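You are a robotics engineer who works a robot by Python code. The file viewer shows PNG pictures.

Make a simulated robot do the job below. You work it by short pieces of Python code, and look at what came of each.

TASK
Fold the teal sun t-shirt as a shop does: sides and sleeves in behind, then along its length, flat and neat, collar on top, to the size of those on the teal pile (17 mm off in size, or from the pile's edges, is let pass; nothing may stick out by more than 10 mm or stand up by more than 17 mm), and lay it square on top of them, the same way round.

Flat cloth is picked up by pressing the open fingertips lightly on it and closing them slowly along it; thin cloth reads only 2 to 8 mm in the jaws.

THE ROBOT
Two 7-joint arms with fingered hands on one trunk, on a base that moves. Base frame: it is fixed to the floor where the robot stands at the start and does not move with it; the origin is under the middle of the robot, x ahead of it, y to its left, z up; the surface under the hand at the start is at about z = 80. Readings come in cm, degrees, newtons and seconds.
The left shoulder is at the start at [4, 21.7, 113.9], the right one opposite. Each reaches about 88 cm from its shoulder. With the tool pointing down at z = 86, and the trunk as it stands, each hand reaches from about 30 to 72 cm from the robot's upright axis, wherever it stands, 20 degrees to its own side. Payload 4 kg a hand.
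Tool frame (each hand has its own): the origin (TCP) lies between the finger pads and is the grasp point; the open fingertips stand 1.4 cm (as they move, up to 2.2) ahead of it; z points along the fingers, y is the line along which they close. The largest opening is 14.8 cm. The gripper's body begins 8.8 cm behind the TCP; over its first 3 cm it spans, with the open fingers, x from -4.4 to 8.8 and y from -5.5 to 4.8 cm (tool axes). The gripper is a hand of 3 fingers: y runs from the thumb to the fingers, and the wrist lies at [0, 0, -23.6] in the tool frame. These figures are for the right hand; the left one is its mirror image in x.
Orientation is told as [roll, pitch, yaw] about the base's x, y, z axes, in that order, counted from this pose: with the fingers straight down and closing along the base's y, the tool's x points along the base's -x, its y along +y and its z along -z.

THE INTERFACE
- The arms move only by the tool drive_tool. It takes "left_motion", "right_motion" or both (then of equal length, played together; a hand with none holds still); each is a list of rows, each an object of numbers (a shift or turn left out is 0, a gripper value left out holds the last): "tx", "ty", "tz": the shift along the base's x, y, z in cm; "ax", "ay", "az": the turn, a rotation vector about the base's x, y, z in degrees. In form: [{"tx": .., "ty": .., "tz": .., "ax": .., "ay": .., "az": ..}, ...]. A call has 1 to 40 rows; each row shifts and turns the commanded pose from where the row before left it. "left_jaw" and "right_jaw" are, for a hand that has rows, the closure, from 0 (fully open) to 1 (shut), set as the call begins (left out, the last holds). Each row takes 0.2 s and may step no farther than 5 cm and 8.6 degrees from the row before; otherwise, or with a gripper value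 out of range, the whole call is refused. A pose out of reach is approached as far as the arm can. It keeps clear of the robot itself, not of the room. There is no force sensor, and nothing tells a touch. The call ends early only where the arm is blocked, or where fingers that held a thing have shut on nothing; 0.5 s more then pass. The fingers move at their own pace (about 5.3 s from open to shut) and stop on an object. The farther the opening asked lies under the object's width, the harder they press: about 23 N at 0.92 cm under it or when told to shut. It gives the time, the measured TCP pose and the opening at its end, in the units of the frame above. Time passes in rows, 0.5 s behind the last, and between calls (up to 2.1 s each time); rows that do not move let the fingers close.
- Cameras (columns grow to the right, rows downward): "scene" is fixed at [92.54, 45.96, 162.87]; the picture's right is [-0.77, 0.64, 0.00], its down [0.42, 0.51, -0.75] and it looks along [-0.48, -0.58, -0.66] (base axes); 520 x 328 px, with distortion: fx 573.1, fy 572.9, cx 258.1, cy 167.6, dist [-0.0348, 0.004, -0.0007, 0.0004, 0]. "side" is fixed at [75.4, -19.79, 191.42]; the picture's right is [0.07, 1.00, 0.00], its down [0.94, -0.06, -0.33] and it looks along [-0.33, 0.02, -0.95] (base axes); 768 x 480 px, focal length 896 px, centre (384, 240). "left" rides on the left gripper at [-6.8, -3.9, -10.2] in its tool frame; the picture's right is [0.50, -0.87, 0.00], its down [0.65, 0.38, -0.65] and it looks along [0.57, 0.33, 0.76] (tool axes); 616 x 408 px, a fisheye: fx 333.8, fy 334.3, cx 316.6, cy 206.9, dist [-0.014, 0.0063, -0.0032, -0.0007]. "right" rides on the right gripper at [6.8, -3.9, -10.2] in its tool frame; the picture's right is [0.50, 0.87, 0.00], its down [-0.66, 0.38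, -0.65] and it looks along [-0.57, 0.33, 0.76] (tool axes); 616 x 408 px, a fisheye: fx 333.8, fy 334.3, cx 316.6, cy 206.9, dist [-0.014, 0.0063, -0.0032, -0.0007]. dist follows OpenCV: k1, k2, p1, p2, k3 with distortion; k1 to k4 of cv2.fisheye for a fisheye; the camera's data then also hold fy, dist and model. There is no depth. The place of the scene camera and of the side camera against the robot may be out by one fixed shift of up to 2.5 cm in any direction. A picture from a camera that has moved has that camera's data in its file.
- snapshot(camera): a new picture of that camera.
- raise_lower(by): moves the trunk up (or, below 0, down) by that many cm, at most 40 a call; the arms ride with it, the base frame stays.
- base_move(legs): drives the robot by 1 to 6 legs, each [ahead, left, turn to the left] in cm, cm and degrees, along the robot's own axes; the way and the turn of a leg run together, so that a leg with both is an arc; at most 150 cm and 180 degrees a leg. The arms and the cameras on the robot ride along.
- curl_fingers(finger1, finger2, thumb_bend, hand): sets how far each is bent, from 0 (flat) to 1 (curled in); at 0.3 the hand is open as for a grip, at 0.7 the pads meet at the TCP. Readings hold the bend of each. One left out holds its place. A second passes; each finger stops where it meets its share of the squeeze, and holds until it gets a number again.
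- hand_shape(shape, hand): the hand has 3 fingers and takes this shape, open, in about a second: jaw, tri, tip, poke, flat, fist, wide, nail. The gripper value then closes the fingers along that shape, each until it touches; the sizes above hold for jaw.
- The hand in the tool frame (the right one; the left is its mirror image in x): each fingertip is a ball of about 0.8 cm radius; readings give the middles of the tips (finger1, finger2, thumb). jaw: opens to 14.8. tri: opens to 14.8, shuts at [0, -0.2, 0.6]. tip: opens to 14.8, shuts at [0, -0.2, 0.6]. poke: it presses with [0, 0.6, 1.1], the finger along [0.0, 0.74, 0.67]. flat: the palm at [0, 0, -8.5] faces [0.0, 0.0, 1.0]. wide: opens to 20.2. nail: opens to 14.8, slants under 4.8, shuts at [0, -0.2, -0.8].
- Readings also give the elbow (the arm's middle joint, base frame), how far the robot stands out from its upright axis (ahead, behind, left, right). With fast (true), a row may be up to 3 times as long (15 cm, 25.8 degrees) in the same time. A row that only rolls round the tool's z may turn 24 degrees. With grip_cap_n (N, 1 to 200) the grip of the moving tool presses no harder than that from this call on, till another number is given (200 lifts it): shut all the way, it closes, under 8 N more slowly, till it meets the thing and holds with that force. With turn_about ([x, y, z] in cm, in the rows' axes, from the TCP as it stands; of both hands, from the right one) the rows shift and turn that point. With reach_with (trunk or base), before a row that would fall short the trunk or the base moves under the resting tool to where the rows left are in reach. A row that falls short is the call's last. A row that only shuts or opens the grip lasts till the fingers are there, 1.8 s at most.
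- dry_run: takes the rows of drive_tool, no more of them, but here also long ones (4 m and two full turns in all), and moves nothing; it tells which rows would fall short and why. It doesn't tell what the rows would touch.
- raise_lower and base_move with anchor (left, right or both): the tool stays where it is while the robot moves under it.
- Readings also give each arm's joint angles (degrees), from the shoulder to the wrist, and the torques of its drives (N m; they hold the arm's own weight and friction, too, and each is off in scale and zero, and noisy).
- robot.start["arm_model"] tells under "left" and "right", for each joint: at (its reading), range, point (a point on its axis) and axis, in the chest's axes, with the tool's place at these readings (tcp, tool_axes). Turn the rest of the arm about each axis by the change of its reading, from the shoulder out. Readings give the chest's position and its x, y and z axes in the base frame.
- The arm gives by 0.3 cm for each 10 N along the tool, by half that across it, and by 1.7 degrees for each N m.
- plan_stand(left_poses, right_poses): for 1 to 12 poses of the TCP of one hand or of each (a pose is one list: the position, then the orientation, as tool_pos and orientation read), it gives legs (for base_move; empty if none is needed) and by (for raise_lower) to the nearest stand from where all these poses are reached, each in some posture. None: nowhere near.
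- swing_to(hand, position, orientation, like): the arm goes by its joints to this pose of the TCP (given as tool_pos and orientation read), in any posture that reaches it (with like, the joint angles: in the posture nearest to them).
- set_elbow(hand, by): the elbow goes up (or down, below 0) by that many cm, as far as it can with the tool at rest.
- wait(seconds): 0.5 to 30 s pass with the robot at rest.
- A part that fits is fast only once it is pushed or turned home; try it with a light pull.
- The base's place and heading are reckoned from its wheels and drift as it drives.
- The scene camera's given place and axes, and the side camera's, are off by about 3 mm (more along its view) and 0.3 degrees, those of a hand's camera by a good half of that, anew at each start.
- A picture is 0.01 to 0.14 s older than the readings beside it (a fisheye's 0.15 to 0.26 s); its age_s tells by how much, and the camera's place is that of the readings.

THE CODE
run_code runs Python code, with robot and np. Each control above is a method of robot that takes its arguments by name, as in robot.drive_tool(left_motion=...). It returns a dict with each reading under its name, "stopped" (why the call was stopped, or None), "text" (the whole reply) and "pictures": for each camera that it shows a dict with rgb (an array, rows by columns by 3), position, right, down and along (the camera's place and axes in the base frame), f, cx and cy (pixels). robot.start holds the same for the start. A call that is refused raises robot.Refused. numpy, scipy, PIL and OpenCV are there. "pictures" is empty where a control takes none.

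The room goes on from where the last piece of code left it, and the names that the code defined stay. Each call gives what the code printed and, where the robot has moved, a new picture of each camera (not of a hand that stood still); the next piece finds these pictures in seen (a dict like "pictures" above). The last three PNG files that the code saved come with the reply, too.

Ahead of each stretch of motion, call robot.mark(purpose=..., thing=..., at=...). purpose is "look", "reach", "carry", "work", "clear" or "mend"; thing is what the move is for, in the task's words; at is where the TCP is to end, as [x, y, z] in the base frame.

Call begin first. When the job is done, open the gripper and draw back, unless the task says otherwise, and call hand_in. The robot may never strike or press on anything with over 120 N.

Request:
begin()

```text
The code runs in /workdir/runs/start0.
time: 0.0
left_tool_pos: [50.15, 3.93, 107.49]
left_orientation: [0.0, 0.0, 0.1]
left_opening: 14.78
left_shape: jaw
left_bend: [0.3, 0.3, 0.3]
left_fingertips: [[-7.15, 4.14, 0.64], [7.08, 4.13, 0.62], [0.05, -8.21, 0.54]]
left_joint angles: [115.2, 15.8, -96.7, 84.8, -103.3, 113.1, -59.0]
left_joint torques: [10.66, 0.48, 10.07, -3.01, 0.26, 0.05, -0.19]
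left_elbow: [36.7, 28.7, 128.9]
right_tool_pos: [37.06, -25.98, 102.65]
right_orientation: [0.0, -0.1, 0.0]
right_opening: 14.78
right_shape: jaw
right_bend: [0.3, 0.3, 0.3]
right_fingertips: [[7.12, 4.09, 0.6], [-7.12, 4.13, 0.57], [0.07, -8.2, 0.61]]
right_joint angles: [94.7, 55.6, -68.6, 126.7, -125.4, 138.7, 111.4]
right_joint torques: [11.55, -0.73, 5.13, -0.65, 0.14, 0.01, -0.24]
right_elbow: [26.8, -50.2, 116.9]
trunk travel left (down, up): [-30.9, 19.6]
robot x, y, heading: [0.1, -0.2, 0.1]
stands out: [60.0, 28.0, 35.0, 58.0]
chest position: [0.5, -0.13, 113.81]
chest axes: [[1.0, 0.0, -0.0044], [0.0, 1.0, 0.0012], [0.0044, -0.0012, 1.0]]
at 0 s; pictures: scene, right, left, side
```

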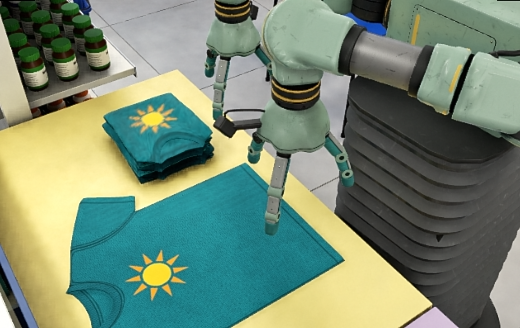

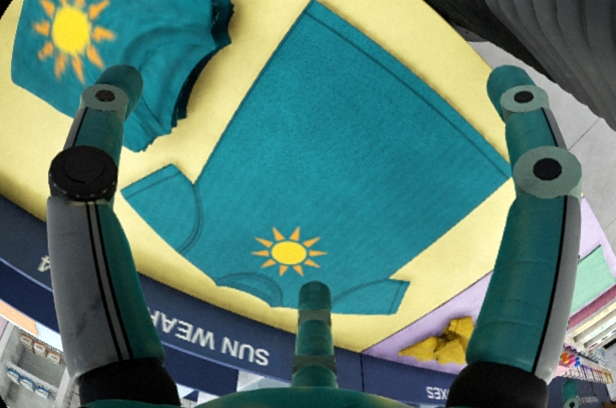

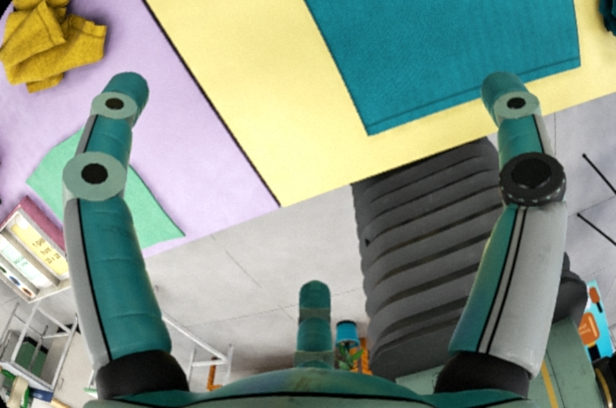

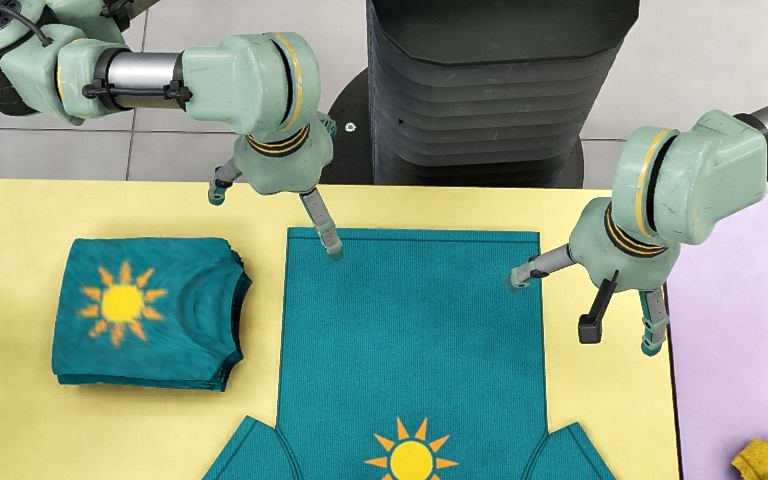

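```python
import cv2, numpy as np, json
from PIL import Image
P=robot.start['pictures']
for k,v in P.items():
    print(k,{a:(b if a!='rgb' else b.shape) for a,b in v.items()})
def save(name,img,s=2,box=None):
    im=Image.fromarray(img)
    if box: im=im.crop(box)
    im=im.resize((int(im.width*s),int(im.height*s)),Image.LANCZOS); im.save(name)
save('a.png',P['scene']['rgb'],3)
save('b.png',P['side']['rgb'],2)
save('c.png',P['right']['rgb'],2.5)
print({k:v for k,v in robot.start.items() if k not in('pictures','text')})
```

```text
scene {'position': array([ 92.54,  45.96, 162.87]), 'right': array([-0.7716,  0.6361,  0.    ]), 'down': array([ 0.4222,  0.5121, -0.748 ]), 'along': array([-0.4758, -0.5772, -0.6637]), 'f': 573.1, 'cx': 258.1, 'cy': 167.6, 'fy': 572.9, 'dist': array([-0.0348,  0.004 , -0.0007,  0.0004,  0.    ]), 'model': 'radial', 'age_s': 0.072, 'rgb': (328, 520, 3)}
right {'position': array([ 30.22, -29.82, 112.85]), 'right': array([-0.4991,  0.8665, -0.0015]), 'down': array([0.6547, 0.3783, 0.6545]), 'along': array([ 0.5677,  0.3257, -0.756 ]), 'f': 333.8, 'cx': 316.6, 'cy': 206.9, 'fy': 334.3, 'dist': array([-0.014 ,  0.0063, -0.0032, -0.0007]), 'model': 'fisheye', 'age_s': 0.21, 'rgb': (408, 616, 3)}
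left {'position': array([ 5.6980e+01, -8.0000e-02,  1.1777e+02]), 'right': array([-0.5004, -0.8658,  0.001 ]), 'down': array([-0.6549,  0.3794,  0.6536]), 'along': array([-0.5663,  0.3264, -0.7569]), 'f': 333.8, 'cx': 316.6, 'cy': 206.9, 'fy': 334.3, 'dist': array([-0.014 ,  0.0063, -0.0032, -0.0007]), 'model': 'fisheye', 'age_s': 0.177, 'rgb': (408, 616, 3)}
side {'position': array([ 75.4 , -19.79, 191.42]), 'right': array([0.0671, 0.9977, 0.    ]), 'down': array([ 0.9433, -0.0635, -0.3258]), 'along': array([-0.3251,  0.0219, -0.9454]), 'f': 895.7, 'cx': 384.0, 'cy': 240.0, 'age_s': 0.038, 'rgb': (480, 768, 3)}
{'stopped': None, 'time': 0.0, 'left_tool_pos': [50.15, 3.93, 107.49], 'left_orientation': [0.0, 0.0, 0.1], 'left_opening': 14.78, 'left_shape': 'jaw', 'left_bend': [0.3, 0.3, 0.3], 'left_fingertips': [[-7.15, 4.14, 0.64], [7.08, 4.13, 0.62], [0.05, -8.21, 0.54]], 'left_joint angles': [115.2, 15.8, -96.7, 84.8, -103.3, 113.1, -59.0], 'left_joint torques': [10.66, 0.48, 10.07, -3.01, 0.26, 0.05, -0.19], 'left_elbow': [36.7, 28.7, 128.9], 'right_tool_pos': [37.06, -25.98, 102.65], 'right_orientation': [0.0, -0.1, 0.0], 'right_opening': 14.78, 'right_shape': 'jaw', 'right_bend': [0.3, 0.3, 0.3], 'right_fingertips': [[7.12, 4.09, 0.6], [-7.12, 4.13, 0.57], [0.07, -8.2, 0.61]], 'right_joint angles': [94.7, 55.6, -68.6, 126.7, -125.4, 138.7, 111.4], 'right_joint torques': [11.55, -0.73, 5.13, -0.65, 0.14, 0.01, -0.24], 'right_elbow': [26.8, -50.2, 116.9], 'trunk travel left (down, up)': [-30.9, 19.6], 'robot x, y, heading': [0.1, -0.2, 0.1], 'stands out': [60.0, 28.0, 35.0, 58.0], 'chest position': [0.5, -0.13, 113.81], 'chest axes': [[1.0, 0.0, -0.0044], [0.0, 1.0, 0.0012], [0.0044, -0.0012, 1.0]], 'arm_model': {'left': {'at': [115.16, 15.81, -96.74, 84.78, -103.32, 113.1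, -59.0], 'range': [[-66.0, 170.0], [-23.0, 147.0], [-147.0, 147.0], [2.0, 144.0], [-164.0, 164.0], [-164.0, 164.0], [-172.0, 172.0]], 'point': [[3.5, 14.77, 0.08], [3.5, 21.79, 0.07], [13.02, 24.78, 4.59], [36.13, 28.88, 15.17], [41.96, 21.73, 16.84], [49.0, 4.22, 17.76], [49.04, 4.21, 12.26]], 'axis': [[0.0, -1.0, 0.0012], [-0.4291, 0.0011, 0.9033], [-0.8691, -0.2729, -0.4125], [0.3972, 0.1119, -0.9109], [-0.3726, 0.9267, -0.0487], [0.441, 0.7435, 0.5027], [-0.0084, 0.0016, 1.0]], 'slides': [False, False, False, False, False, False, False], 'tcp': [49.2, 4.18, -5.81], 'tool_axes': [[-1.0, -0.0011, -0.0084], [-0.001, 1.0, -0.0016], [0.0084, -0.0016, -1.0]]}, 'right': {'at': [94.73, 55.63, -68.58, 126.73, -125.42, 138.74, 111.36], 'range': [[-66.0, 170.0], [-23.0, 147.0], [-147.0, 147.0], [2.0, 144.0], [-164.0, 164.0], [-164.0, 164.0], [-172.0, 172.0]], 'point': [[3.5, -14.51, 0.12], [3.5, -21.52, 0.12], [9.66, -30.57, 0.67], [26.24, -50.09, 3.24], [31.16, -42.99, 6.93], [35.91, -25.71, 12.87], [35.97, -25.71, 7.37]], 'axis': [[0.0, -1.0, 0.0012], [0.0868, -0.0012, -0.9962], [0.5624, -0.8254, 0.05], [-0.3811, -0.2051, 0.9015], [0.2518, 0.9152, 0.3147], [-0.3106, 0.8055, -0.5047], [0.0104, -0.0016, -0.9999]], 'slides': [False, False, False, False, False, False, False], 'tcp': [36.16, -25.74, -10.69], 'tool_axes': [[-0.9999, -0.0005, -0.0104], [-0.0005, 1.0, -0.0016], [0.0104, -0.0016, -0.9999]]}}}
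at 0 s; pictures: a.png, b.png, c.png
```

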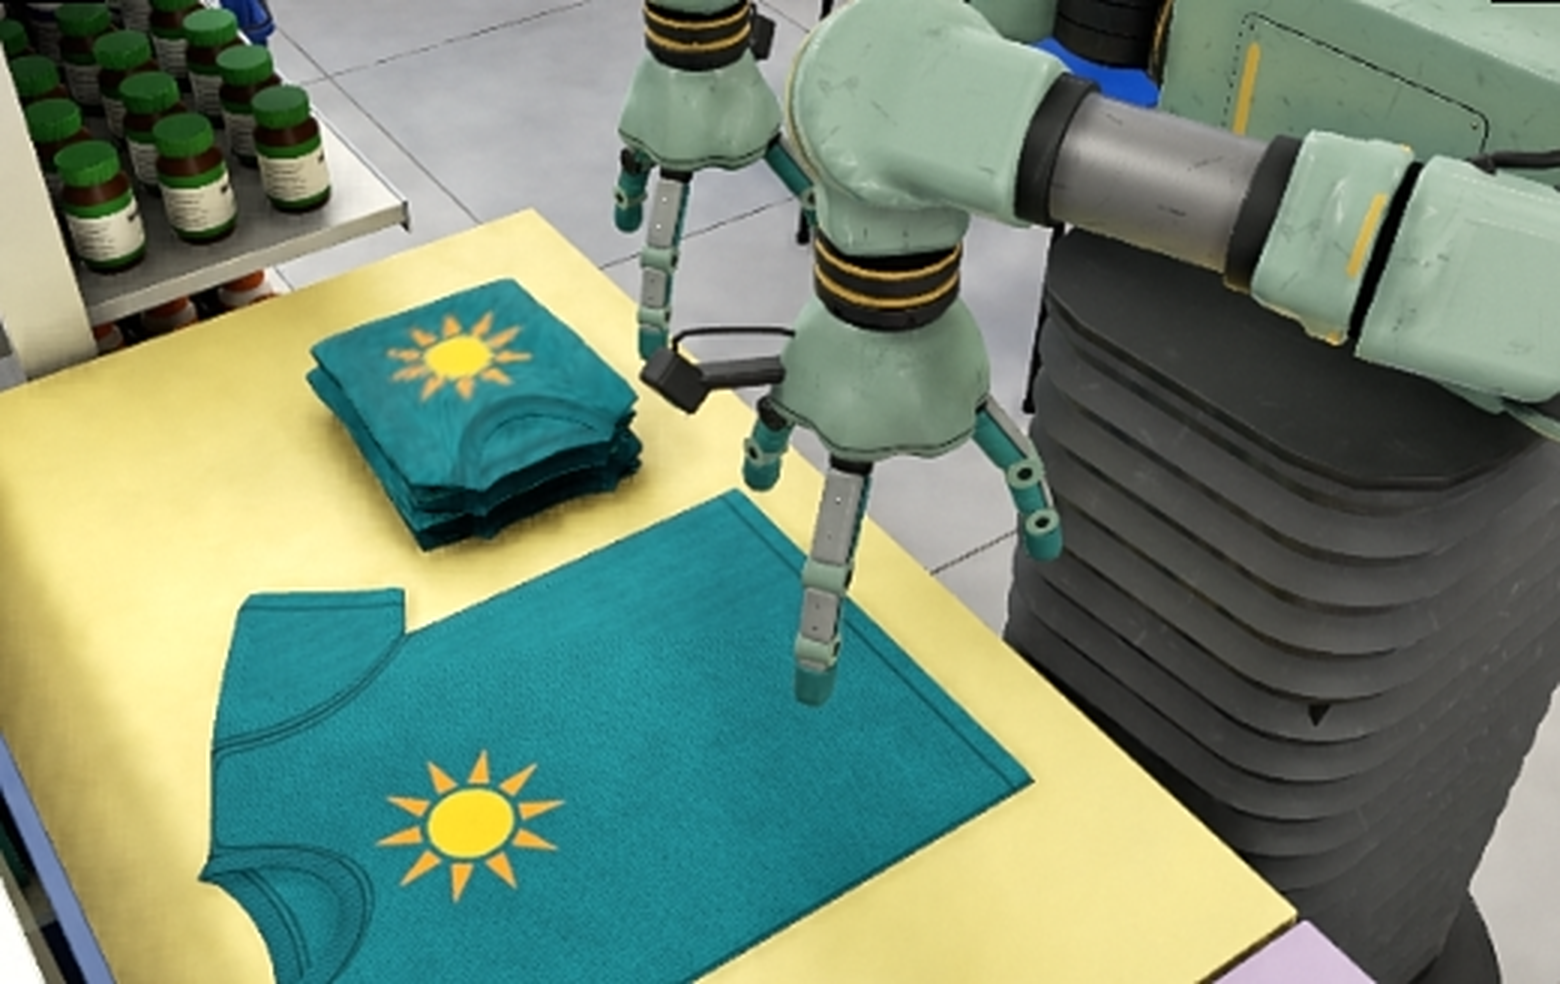

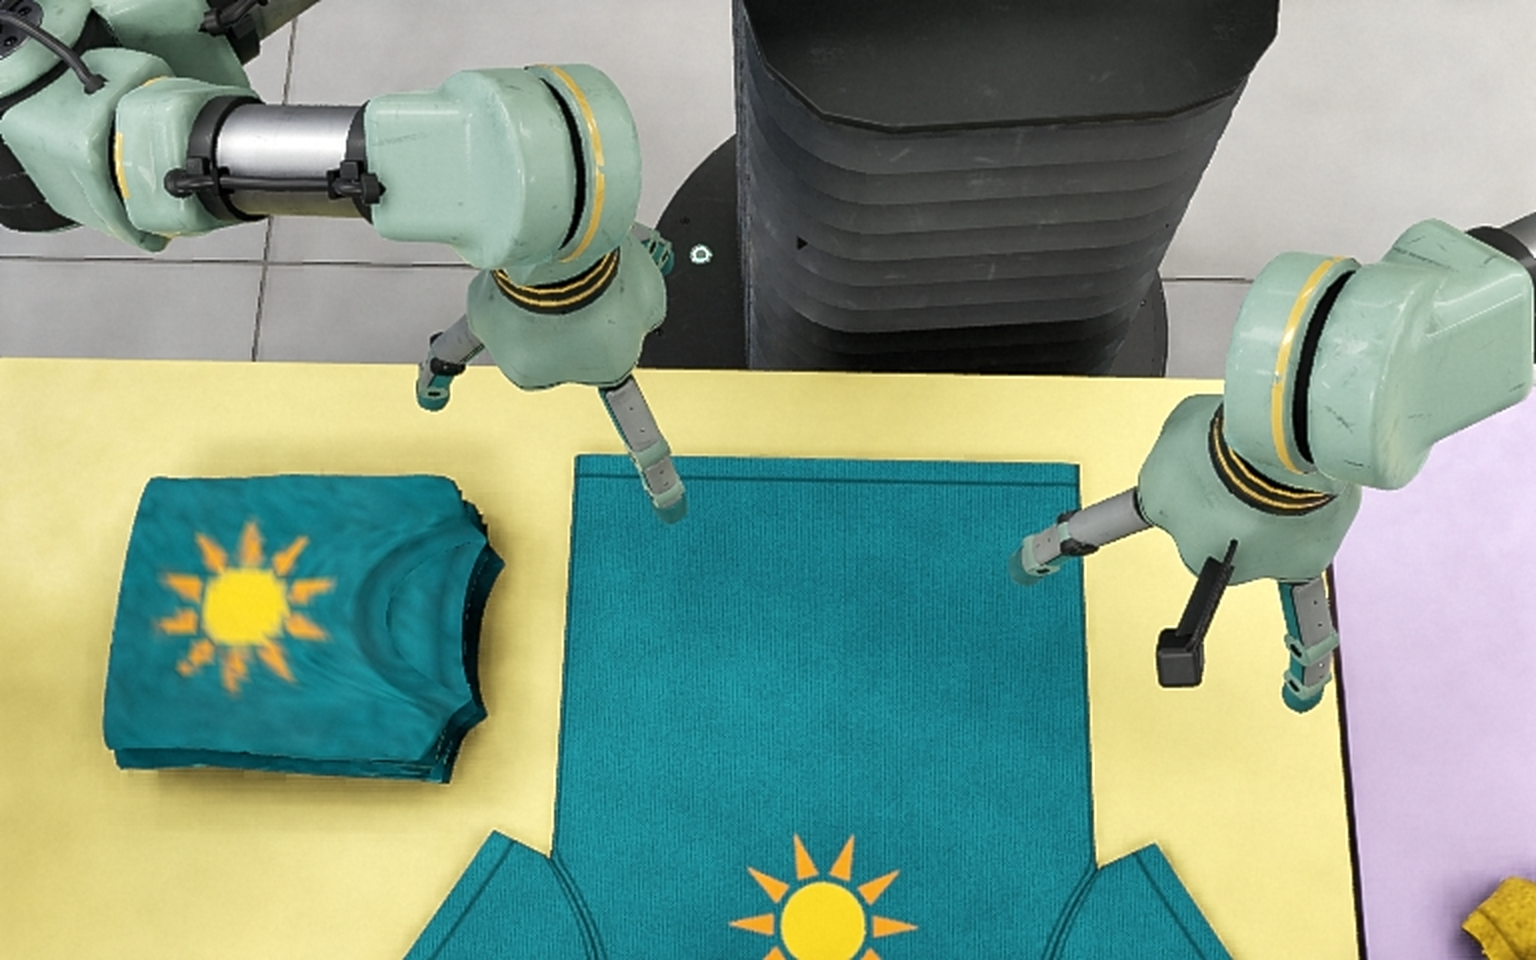

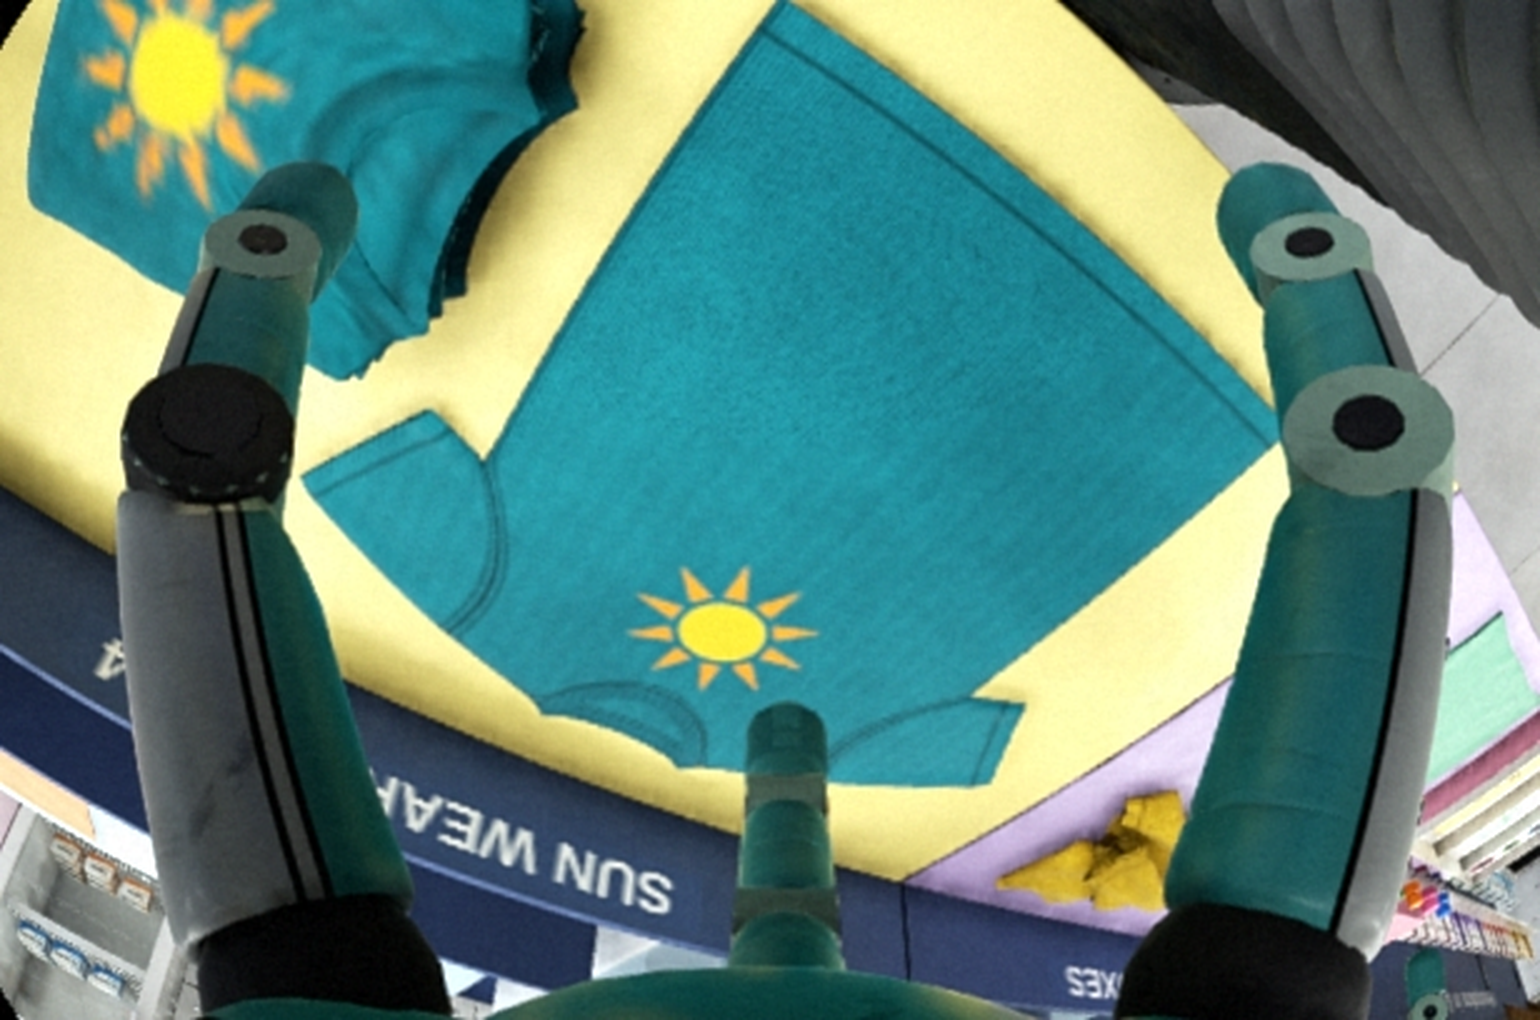

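```python
def Rcam(c): return np.array([c['right'],c['down'],c['along']],float)
def Kof(c): return np.array([[c['f'],0,c['cx']],[0,c.get('fy',c['f']),c['cy']],[0,0,1.]])
OFF={'scene':np.zeros(3),'side':np.zeros(3)}
def cname(c):
    if c['rgb'].shape[1]==520: return 'scene'
    if c['rgb'].shape[1]==768: return 'side'
    return 'hand'
def cpos(c): return np.array(c['position'],float)+OFF.get(cname(c),0)
def proj(c,X):
    X=np.asarray(X,float); sh=X.shape[:-1]
    Y=(X.reshape(-1,3)-cpos(c))@Rcam(c).T
    K=Kof(c); m=c.get('model')
    if m=='fisheye':
        r=np.hypot(Y[:,0],Y[:,1]); th=np.arctan2(r,Y[:,2]); k=c['dist']
        td=th*(1+k[0]*th**2+k[1]*th**4+k[2]*th**6+k[3]*th**8)
        td=np.where(th>1.45,10,td)
        x=Y[:,0]/np.maximum(r,1e-9)*td; y=Y[:,1]/np.maximum(r,1e-9)*td
    else:
        x=Y[:,0]/Y[:,2]; y=Y[:,1]/Y[:,2]
        if m=='radial':
            k1,k2,p1,p2,k3=c['dist']; r2=x*x+y*y; f=1+k1*r2+k2*r2**2+k3*r2**3
            x,y=x*f+2*p1*x*y+p2*(r2+2*x*x), y*f+p1*(r2+2*y*y)+2*p2*x*y
    return np.stack([K[0,0]*x+K[0,2],K[1,1]*y+K[1,2]],-1).reshape(sh+(2,))
def ray(c,uv):
    K=Kof(c); m=c.get('model'); p=np.array(uv,float).reshape(1,1,2)
    if m=='fisheye':
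        x=(uv[0]-K[0,2])/K[0,0]; y=(uv[1]-K[1,2])/K[1,1]; td=np.hypot(x,y); th=td; k=c['dist']
        for _ in range(30): th=td/(1+k[0]*th**2+k[1]*th**4+k[2]*th**6+k[3]*th**8)
        d=np.array([x/td*np.sin(th),y/td*np.sin(th),np.cos(th)])
    else:
        q=cv2.undistortPoints(p,K,np.array(c['dist']) if m=='radial' else None).ravel()
        d=np.array([q[0],q[1],1.])
    d=d@Rcam(c); return d/np.linalg.norm(d)
def onz(c,uv,z):
    d=ray(c,uv); p=cpos(c); return p+d*(z-p[2])/d[2]
def tri(obs):
    A=np.zeros((3,3)); b=np.zeros(3)
    for c,uv in obs:
        d=ray(c,uv); M=np.eye(3)-np.outer(d,d); A+=M; b+=M@cpos(c)
    X=np.linalg.solve(A,b)
    return X,[round(float(np.linalg.norm(np.cross(X-cpos(c),ray(c,uv)))),2) for c,uv in obs]
def ortho(c,z,xr=(20,95),yr=(-70,30),s=12,grid=True):
    # picture: up = +x, left = +y
    xs=xr[1]-(np.arange(int((xr[1]-xr[0])*s))+.5)/s; ys=yr[1]-(np.arange(int((yr[1]-yr[0])*s))+.5)/s
    X,Y=np.meshgrid(xs,ys,indexing='ij'); uv=proj(c,np.stack([X,Y,np.full_like(X,z)],-1)).astype(np.float32)
    im=cv2.remap(c['rgb'],uv[...,0],uv[...,1],cv2.INTER_CUBIC)
    if grid:
        g=im.copy()
        for x in range(int(np.ceil(xr[0]/5))*5,int(xr[1])+1,5):
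            r=int(round((xr[1]-x)*s)); cv2.line(g,(0,r),(im.shape[1],r),(255,255,255) if x%10 else (255,0,0),1)
        for y in range(int(np.ceil(yr[0]/5))*5,int(yr[1])+1,5):
            r=int(round((yr[1]-y)*s)); cv2.line(g,(r,0),(r,im.shape[0]),(255,255,255) if y%10 else (255,0,0),1)
        im=cv2.addWeighted(im,.65,g,.35,0)
        for x in range(int(np.ceil(xr[0]/5))*5,int(xr[1])+1,5):
            cv2.putText(im,str(x),(2,int((xr[1]-x)*s)-2),0,.45,(255,0,0),1,cv2.LINE_AA)
        for y in range(int(np.ceil(yr[0]/5))*5,int(yr[1])+1,5):
            cv2.putText(im,str(y),(int((yr[1]-y)*s)+2,12),0,.45,(255,0,0),1,cv2.LINE_AA)
    return im
np.set_printoptions(precision=2,suppress=True)
S,D,Rr,Ll=P['scene'],P['side'],P['right'],P['left']
f=lambda p,s:((p[0]+.5)/s-.5,(p[1]+.5)/s-.5)
pts={'hemR':dict(S=f((735,489),3),D=f((577,455),2),R=f((783,-2),2.5)),
'hemL':dict(S=f((1034,781),3),D=f((1079,464),2),R=f((1285,432),2.5),L=(368,136)),
'pitR':dict(S=f((406,635),3),D=f((552,856),2),R=f((486,460),2.5)),
'slvRlow':dict(S=f((404,589),3),D=f((495,830),2),R=f((429,409),2.5)),
'sun':dict(S=f((471,822),3),D=f((823,922),2),R=f((722,632),2.5)),
'slvRtop':dict(S=f((244,594),3),R=f((301,480),2.5)),
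'neckR':dict(S=f((199,879),3),R=f((540,714),2.5)),
'pitL':dict(D=f((1098,868),2),R=f((975,695),2.5)),
'slvLlow':dict(D=f((1156,843),2),R=f((1025,704),2.5)),
'pilesun':dict(S=f((458,356),3),D=f((245,605),2),R=f((178,75),2.5)),
}
C=dict(S=S,D=D,R=Rr,L=Ll)
for n,o in pts.items():
    print(n,tri([(C[k],v) for k,v in o.items()]),{k:onz(C[k],v,80.3)[:2] for k,v in o.items()})
print(tri([(Rr,pts['hemL']['R']),(Ll,(368,136))]),tri([(Rr,pts['hemR']['R']),(Ll,(581,67))]))
Image.fromarray(ortho(S,80.3)).save('a.png');Image.fromarray(ortho(D,80.3)).save('b.png');Image.fromarray(ortho(Rr,80.3)).save('c.png')
```

```text
hemR (array([ 33.69, -29.43,  79.24]), [0.48, 0.59, 1.02]) {'S': array([ 34.58, -28.98]), 'D': array([ 34.57, -29.69]), 'R': array([ 32.91, -28.72])}
hemL (array([36.64,  3.92, 80.04]), [0.52, 0.85, 0.53, 0.83]) {'S': array([37.41,  4.01]), 'D': array([37.41,  3.25]), 'R': array([36.17,  4.03]), 'L': array([36.01,  4.4 ])}
pitR (array([ 60.34, -31.87,  79.31]), [0.31, 0.31, 0.6]) {'S': array([ 60.77, -31.34]), 'D': array([ 60.55, -32.07]), 'R': array([ 59.1 , -31.29])}
slvRlow (array([ 58.44, -35.48,  79.61]), [0.32, 0.23, 0.46]) {'S': array([ 58.63, -35.26]), 'D': array([ 58.74, -35.52]), 'R': array([ 57.49, -34.98])}
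sun (array([ 65.4 , -15.35,  79.79]), [0.31, 0.47, 0.75]) {'S': array([ 65.75, -15.25]), 'D': array([ 65.59, -15.82]), 'R': array([ 64.45, -14.95])}
slvRtop (array([ 67.15, -41.81,  79.74]), [0.44, 0.44]) {'S': array([ 67.39, -41.82]), 'R': array([ 66.07, -41.21])}
neckR (array([ 80.12, -21.97,  79.71]), [0.24, 0.24]) {'S': array([ 80.3 , -21.77]), 'R': array([ 78.93, -21.97])}
pitL (array([62.91,  2.02, 79.67]), [0.88, 0.88]) {'D': array([63.51,  1.18]), 'R': array([61.97,  2.28])}
slvLlow (array([61.72,  5.6 , 80.06]), [0.78, 0.78]) {'D': array([62.25,  4.92]), 'R': array([61.18,  6.11])}
pilesun (array([ 44.24, -50.26,  84.22]), [0.46, 0.26, 0.41]) {'S': array([ 41.63, -55.84]), 'D': array([ 43.36, -51.25]), 'R': array([ 45.73, -52.63])}
(array([36.1 ,  4.31, 80.19]), [0.16, 0.16]) (array([ 32.84, -28.66,  80.36]), [0.09, 0.09])
at 0 s; pictures: a.png, b.png, c.png
```

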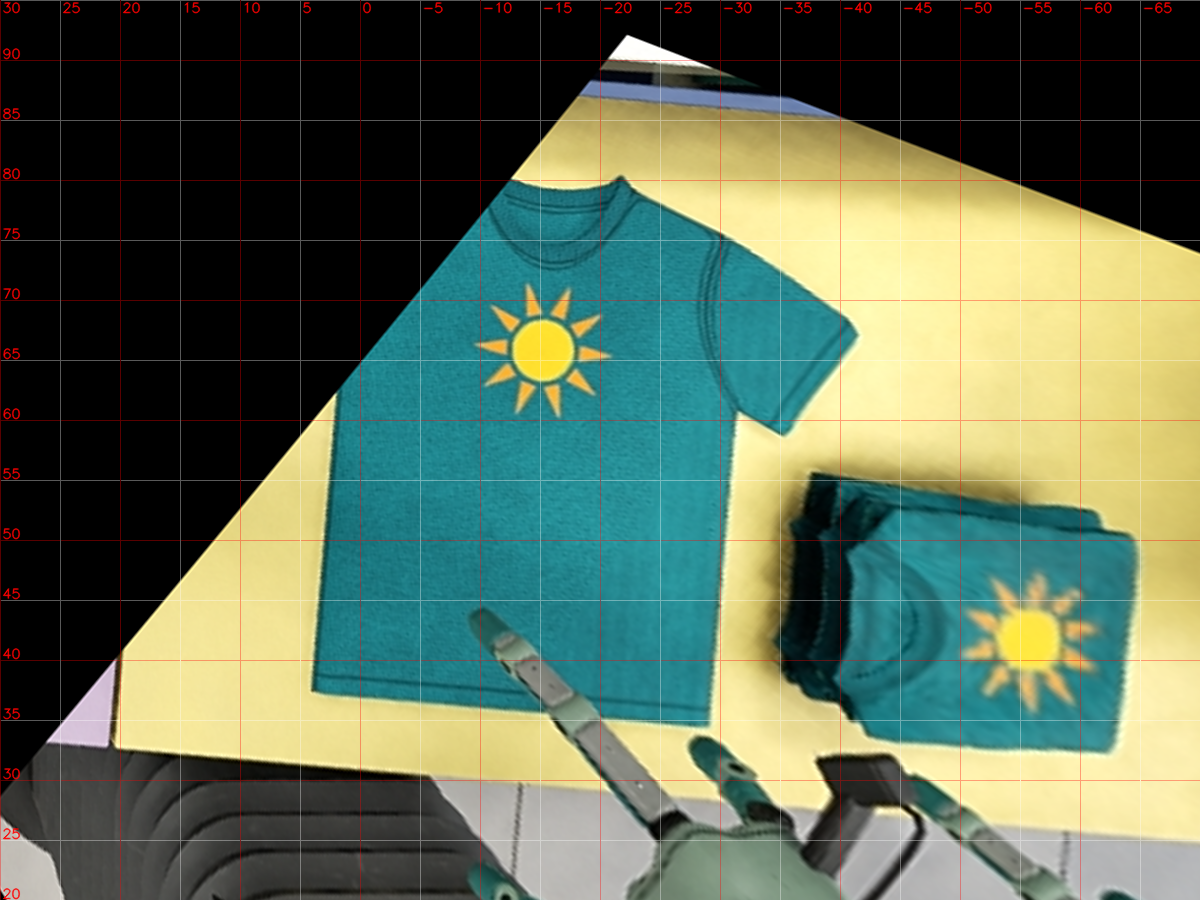

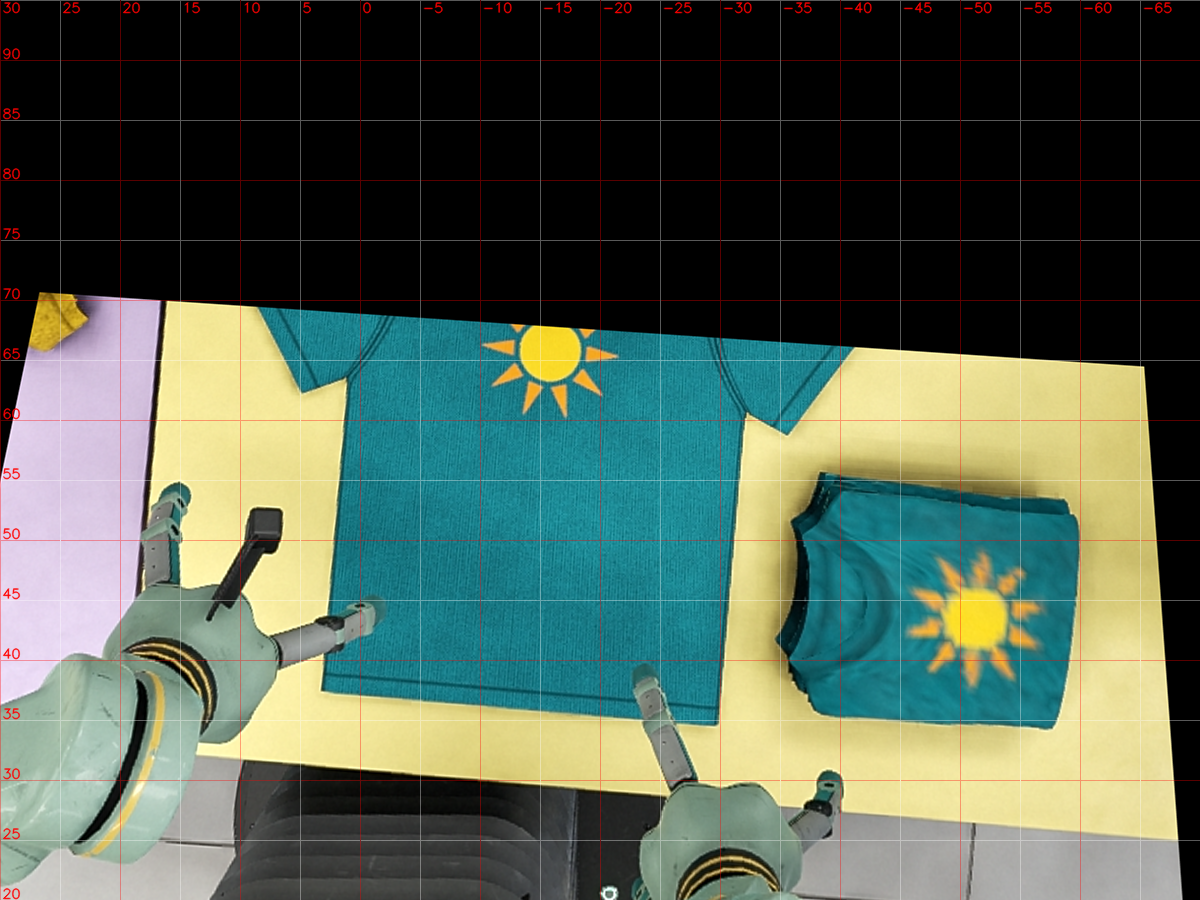

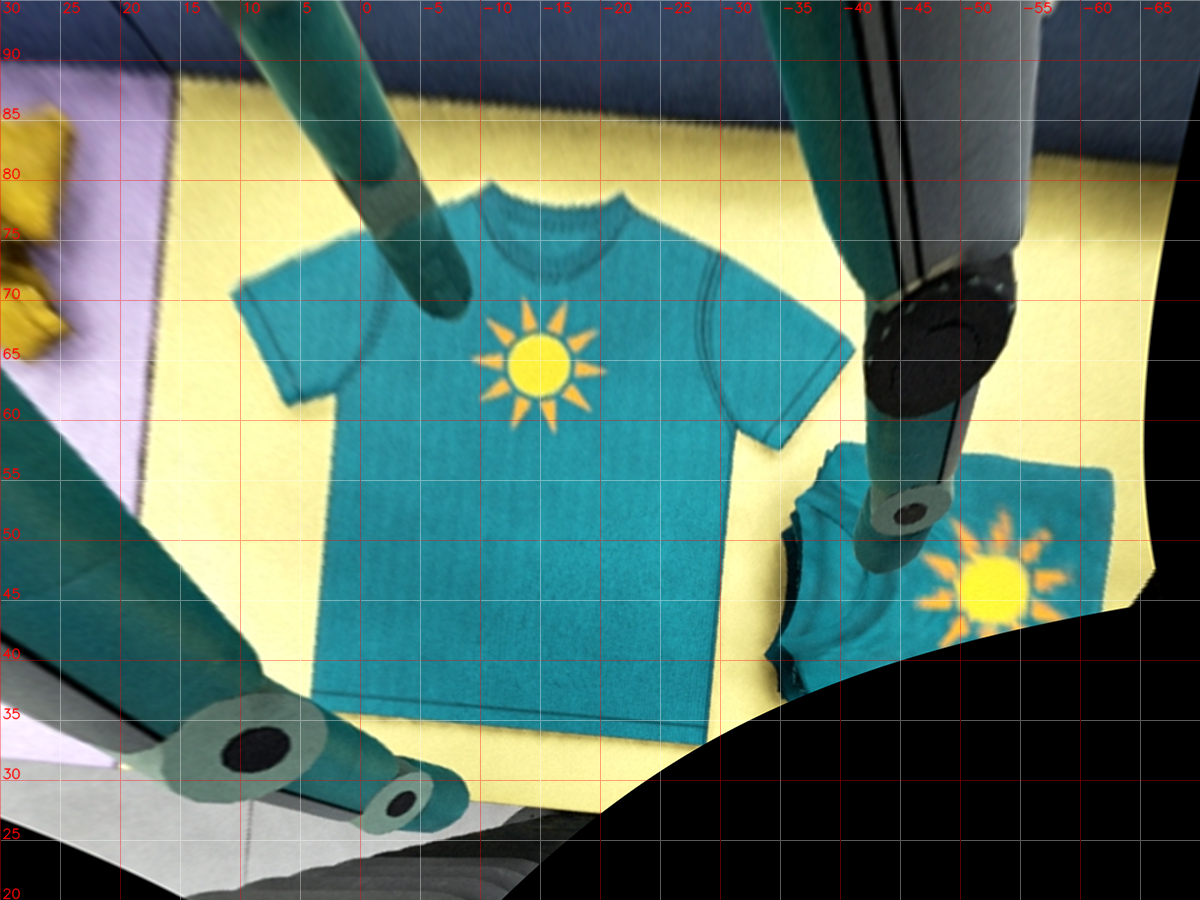

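```python
def avg(cam,n=6):
    ps=[]
    for i in range(n):
        r=robot.snapshot(camera=cam); ps.append(r['pictures'][cam])
    c=dict(ps[-1]); c['rgb']=np.mean([p['rgb'].astype(float) for p in ps],0).round().astype(np.uint8); return c
S,D,Rr,Ll=[avg(k) for k in('scene','side','right','left')]
print([c['position'] for c in (S,D,Rr,Ll)])
def zoom(c,box,s,gamma=1.0,step=10,marks=None):
    x0,y0,x1,y1=box
    im=cv2.resize(c['rgb'][y0:y1,x0:x1],None,fx=s,fy=s,interpolation=cv2.INTER_CUBIC)
    im=(255*(im/255.)**gamma).astype(np.uint8)
    if step:
        for x in range((x0//step+1)*step,x1,step):
            X=int((x-x0+.5)*s); cv2.line(im,(X,0),(X,6),(255,0,0),1); cv2.putText(im,str(x),(X-12,18),0,.4,(255,0,0),1,cv2.LINE_AA)
        for y in range((y0//step+1)*step,y1,step):
            Y=int((y-y0+.5)*s); cv2.line(im,(0,Y),(6,Y),(255,0,0),1); cv2.putText(im,str(y),(8,Y+4),0,.4,(255,0,0),1,cv2.LINE_AA)
    if marks is not None:
        for u,v in proj(c,np.array(marks,float)):
            if abs(u)<5000 and abs(v)<5000: cv2.drawMarker(im,(int((u-x0+.5)*s),int((v-y0+.5)*s)),(255,0,255),cv2.MARKER_CROSS,10,1)
    return im
def out(n,im): Image.fromarray(im).save(n)
out('a.png',zoom(S,(90,80,230,200),9,.6))
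out('b.png',zoom(D,(40,220,270,405),6,.6))
out('c.png',zoom(Ll,(0,0,616,408),2.4,.7,50))
```

```text
[array([ 92.54,  45.96, 162.87]), array([ 75.4 , -19.79, 191.42]), array([ 30.22, -29.82, 112.85]), array([ 56.98,  -0.08, 117.77])]
at 0 s; pictures: a.png, b.png, c.png
```

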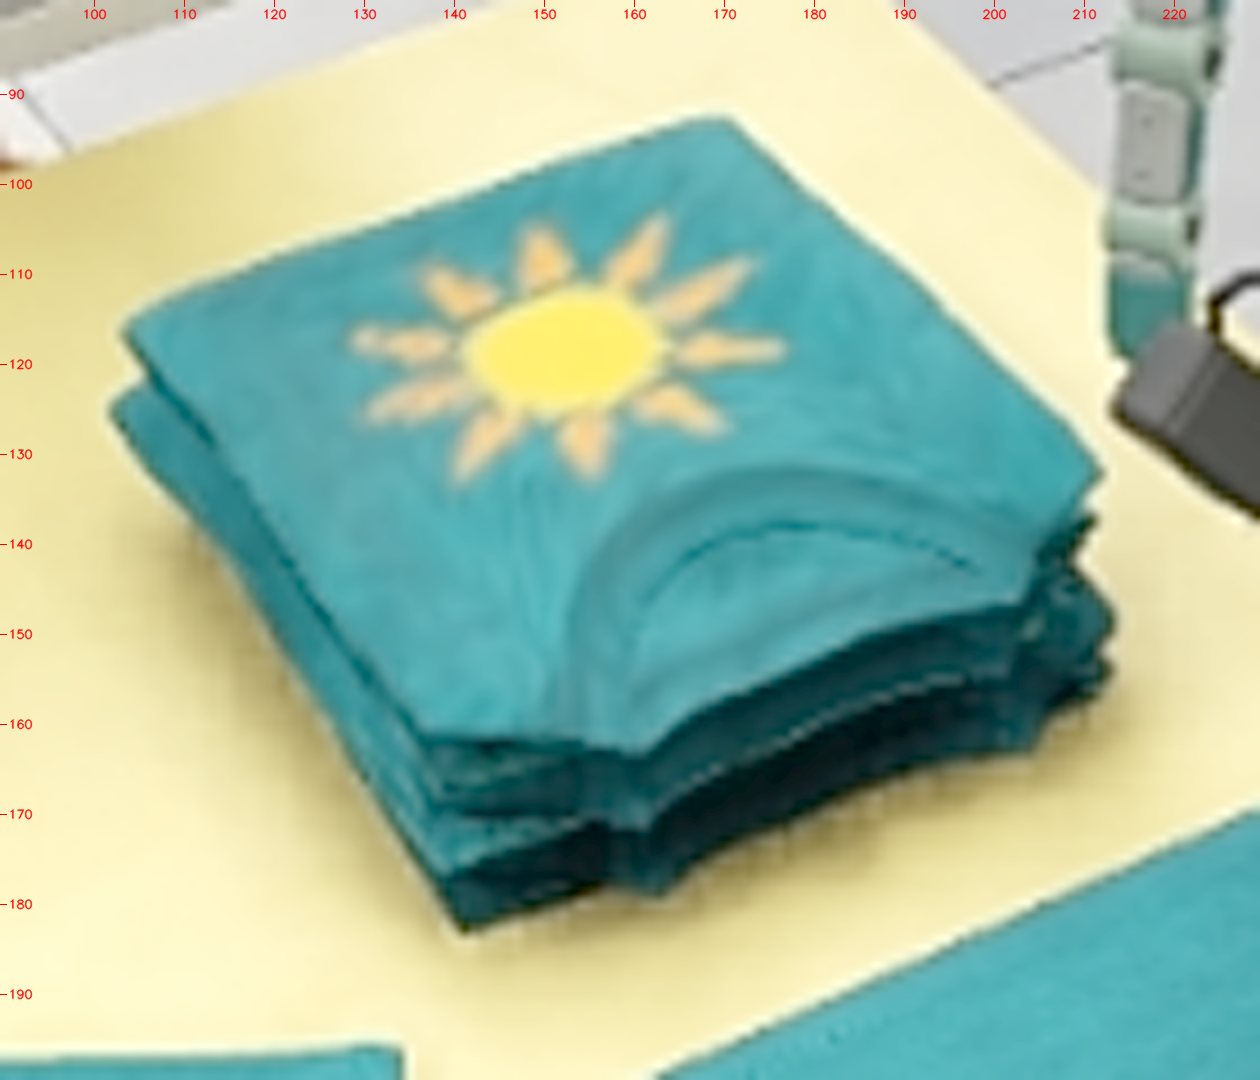

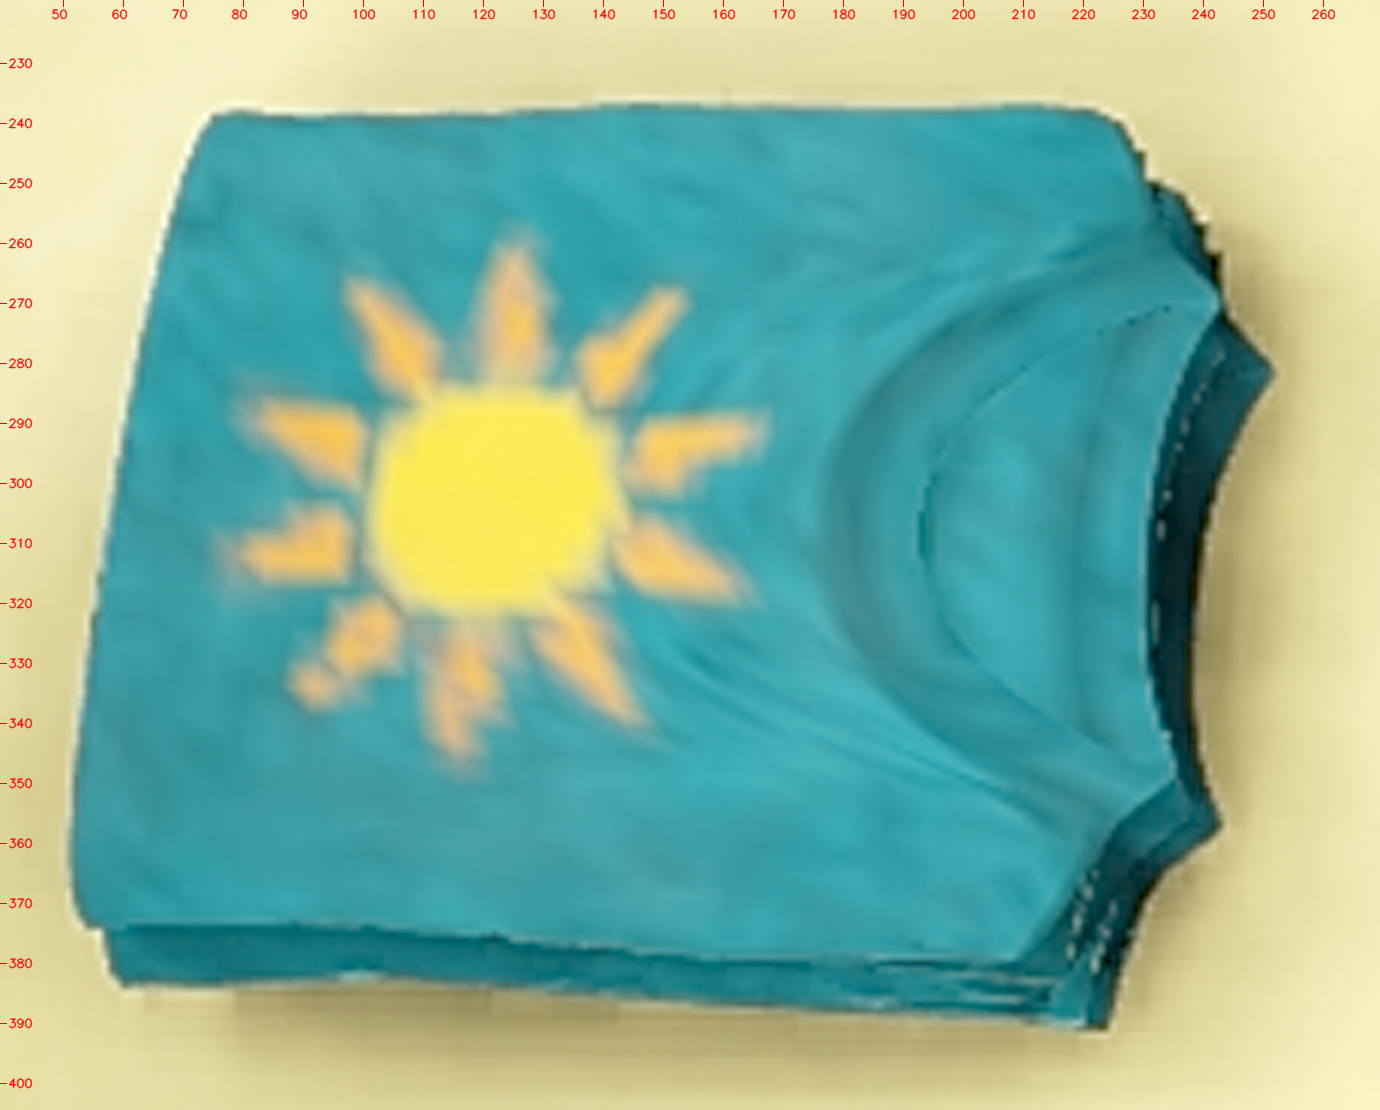

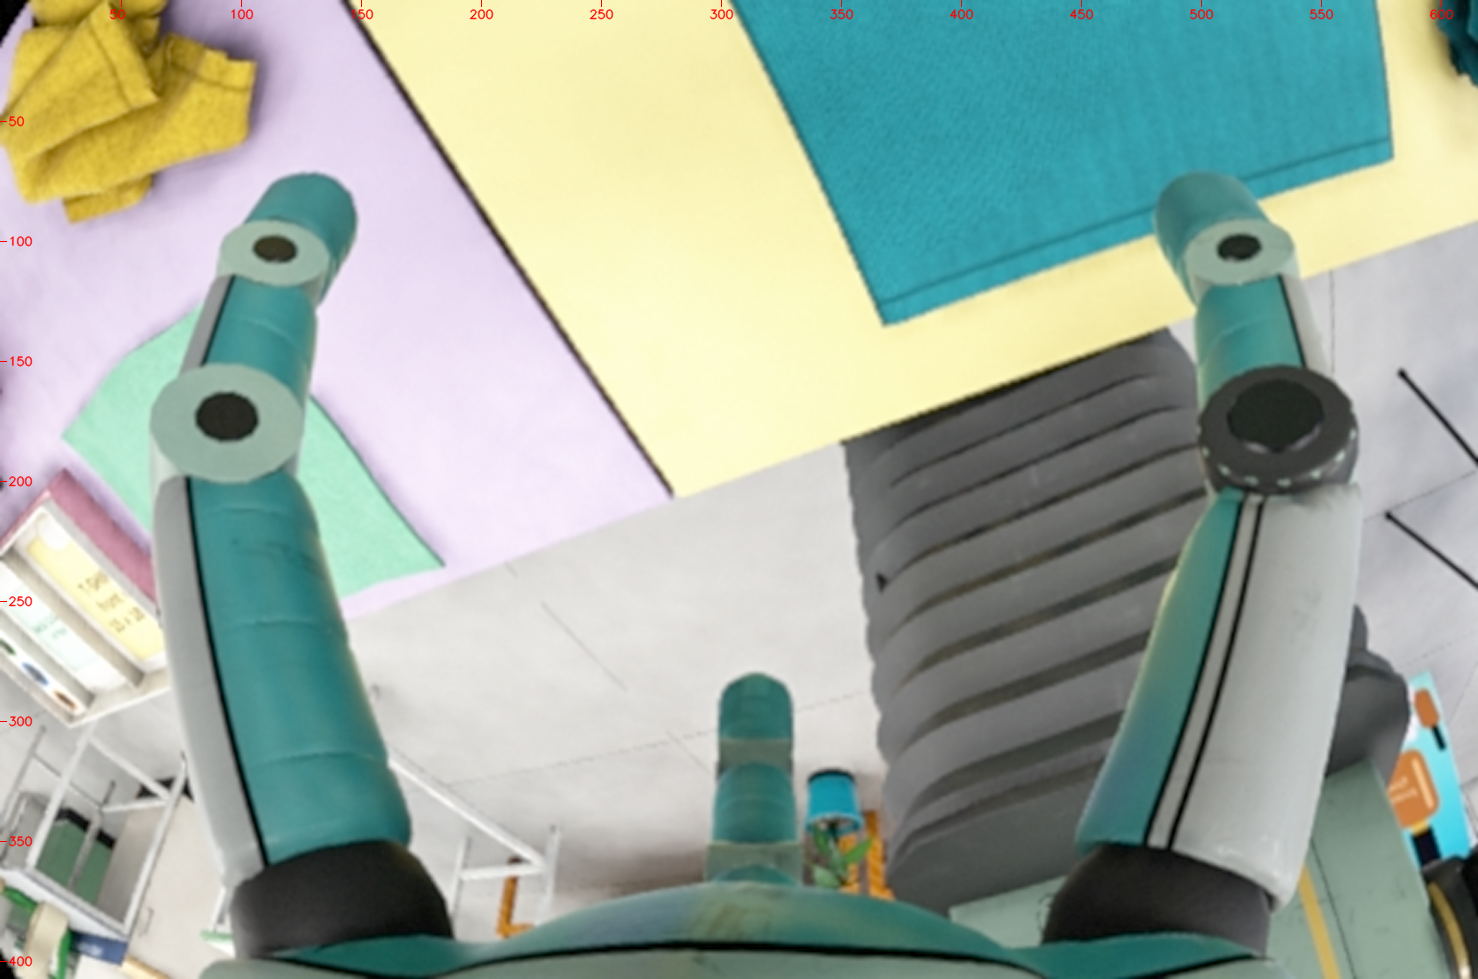

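```python
from scipy.spatial.transform import Rotation as Rot
R0=np.diag([-1.,1,-1])
def Rtool(o): return Rot.from_euler('xyz',o,degrees=True).as_matrix()@R0
def tips(st,h): return np.array(st[h+'_tool_pos'])+np.array(st[h+'_fingertips'])@Rtool(st[h+'_orientation']).T
st=robot.start
T=np.vstack([tips(st,'left'),tips(st,'right')]); print(T)
out('a.png',zoom(S,(190,40,380,250),5.5,.8,10,T))
out('b.png',np.vstack([zoom(D,(190,100,400,280),4,.8,10,T),zoom(D,(480,240,690,380),4,.8,10,T)]))
z=zoom(Ll,(0,190,80,300),9,1.6,0); out('c.png',np.hstack([np.rot90(z,2),zoom(Ll,(90,50,170,160),9,1,10,T)]))
```

```text
[[ 57.29   8.08 106.85]
 [ 43.06   8.05 106.87]
 [ 50.11  -4.28 106.95]
 [ 29.94 -21.89 102.04]
 [ 44.18 -21.85 102.09]
 [ 36.99 -34.18 102.04]]
at 0 s; pictures: a.png, b.png, c.png
```

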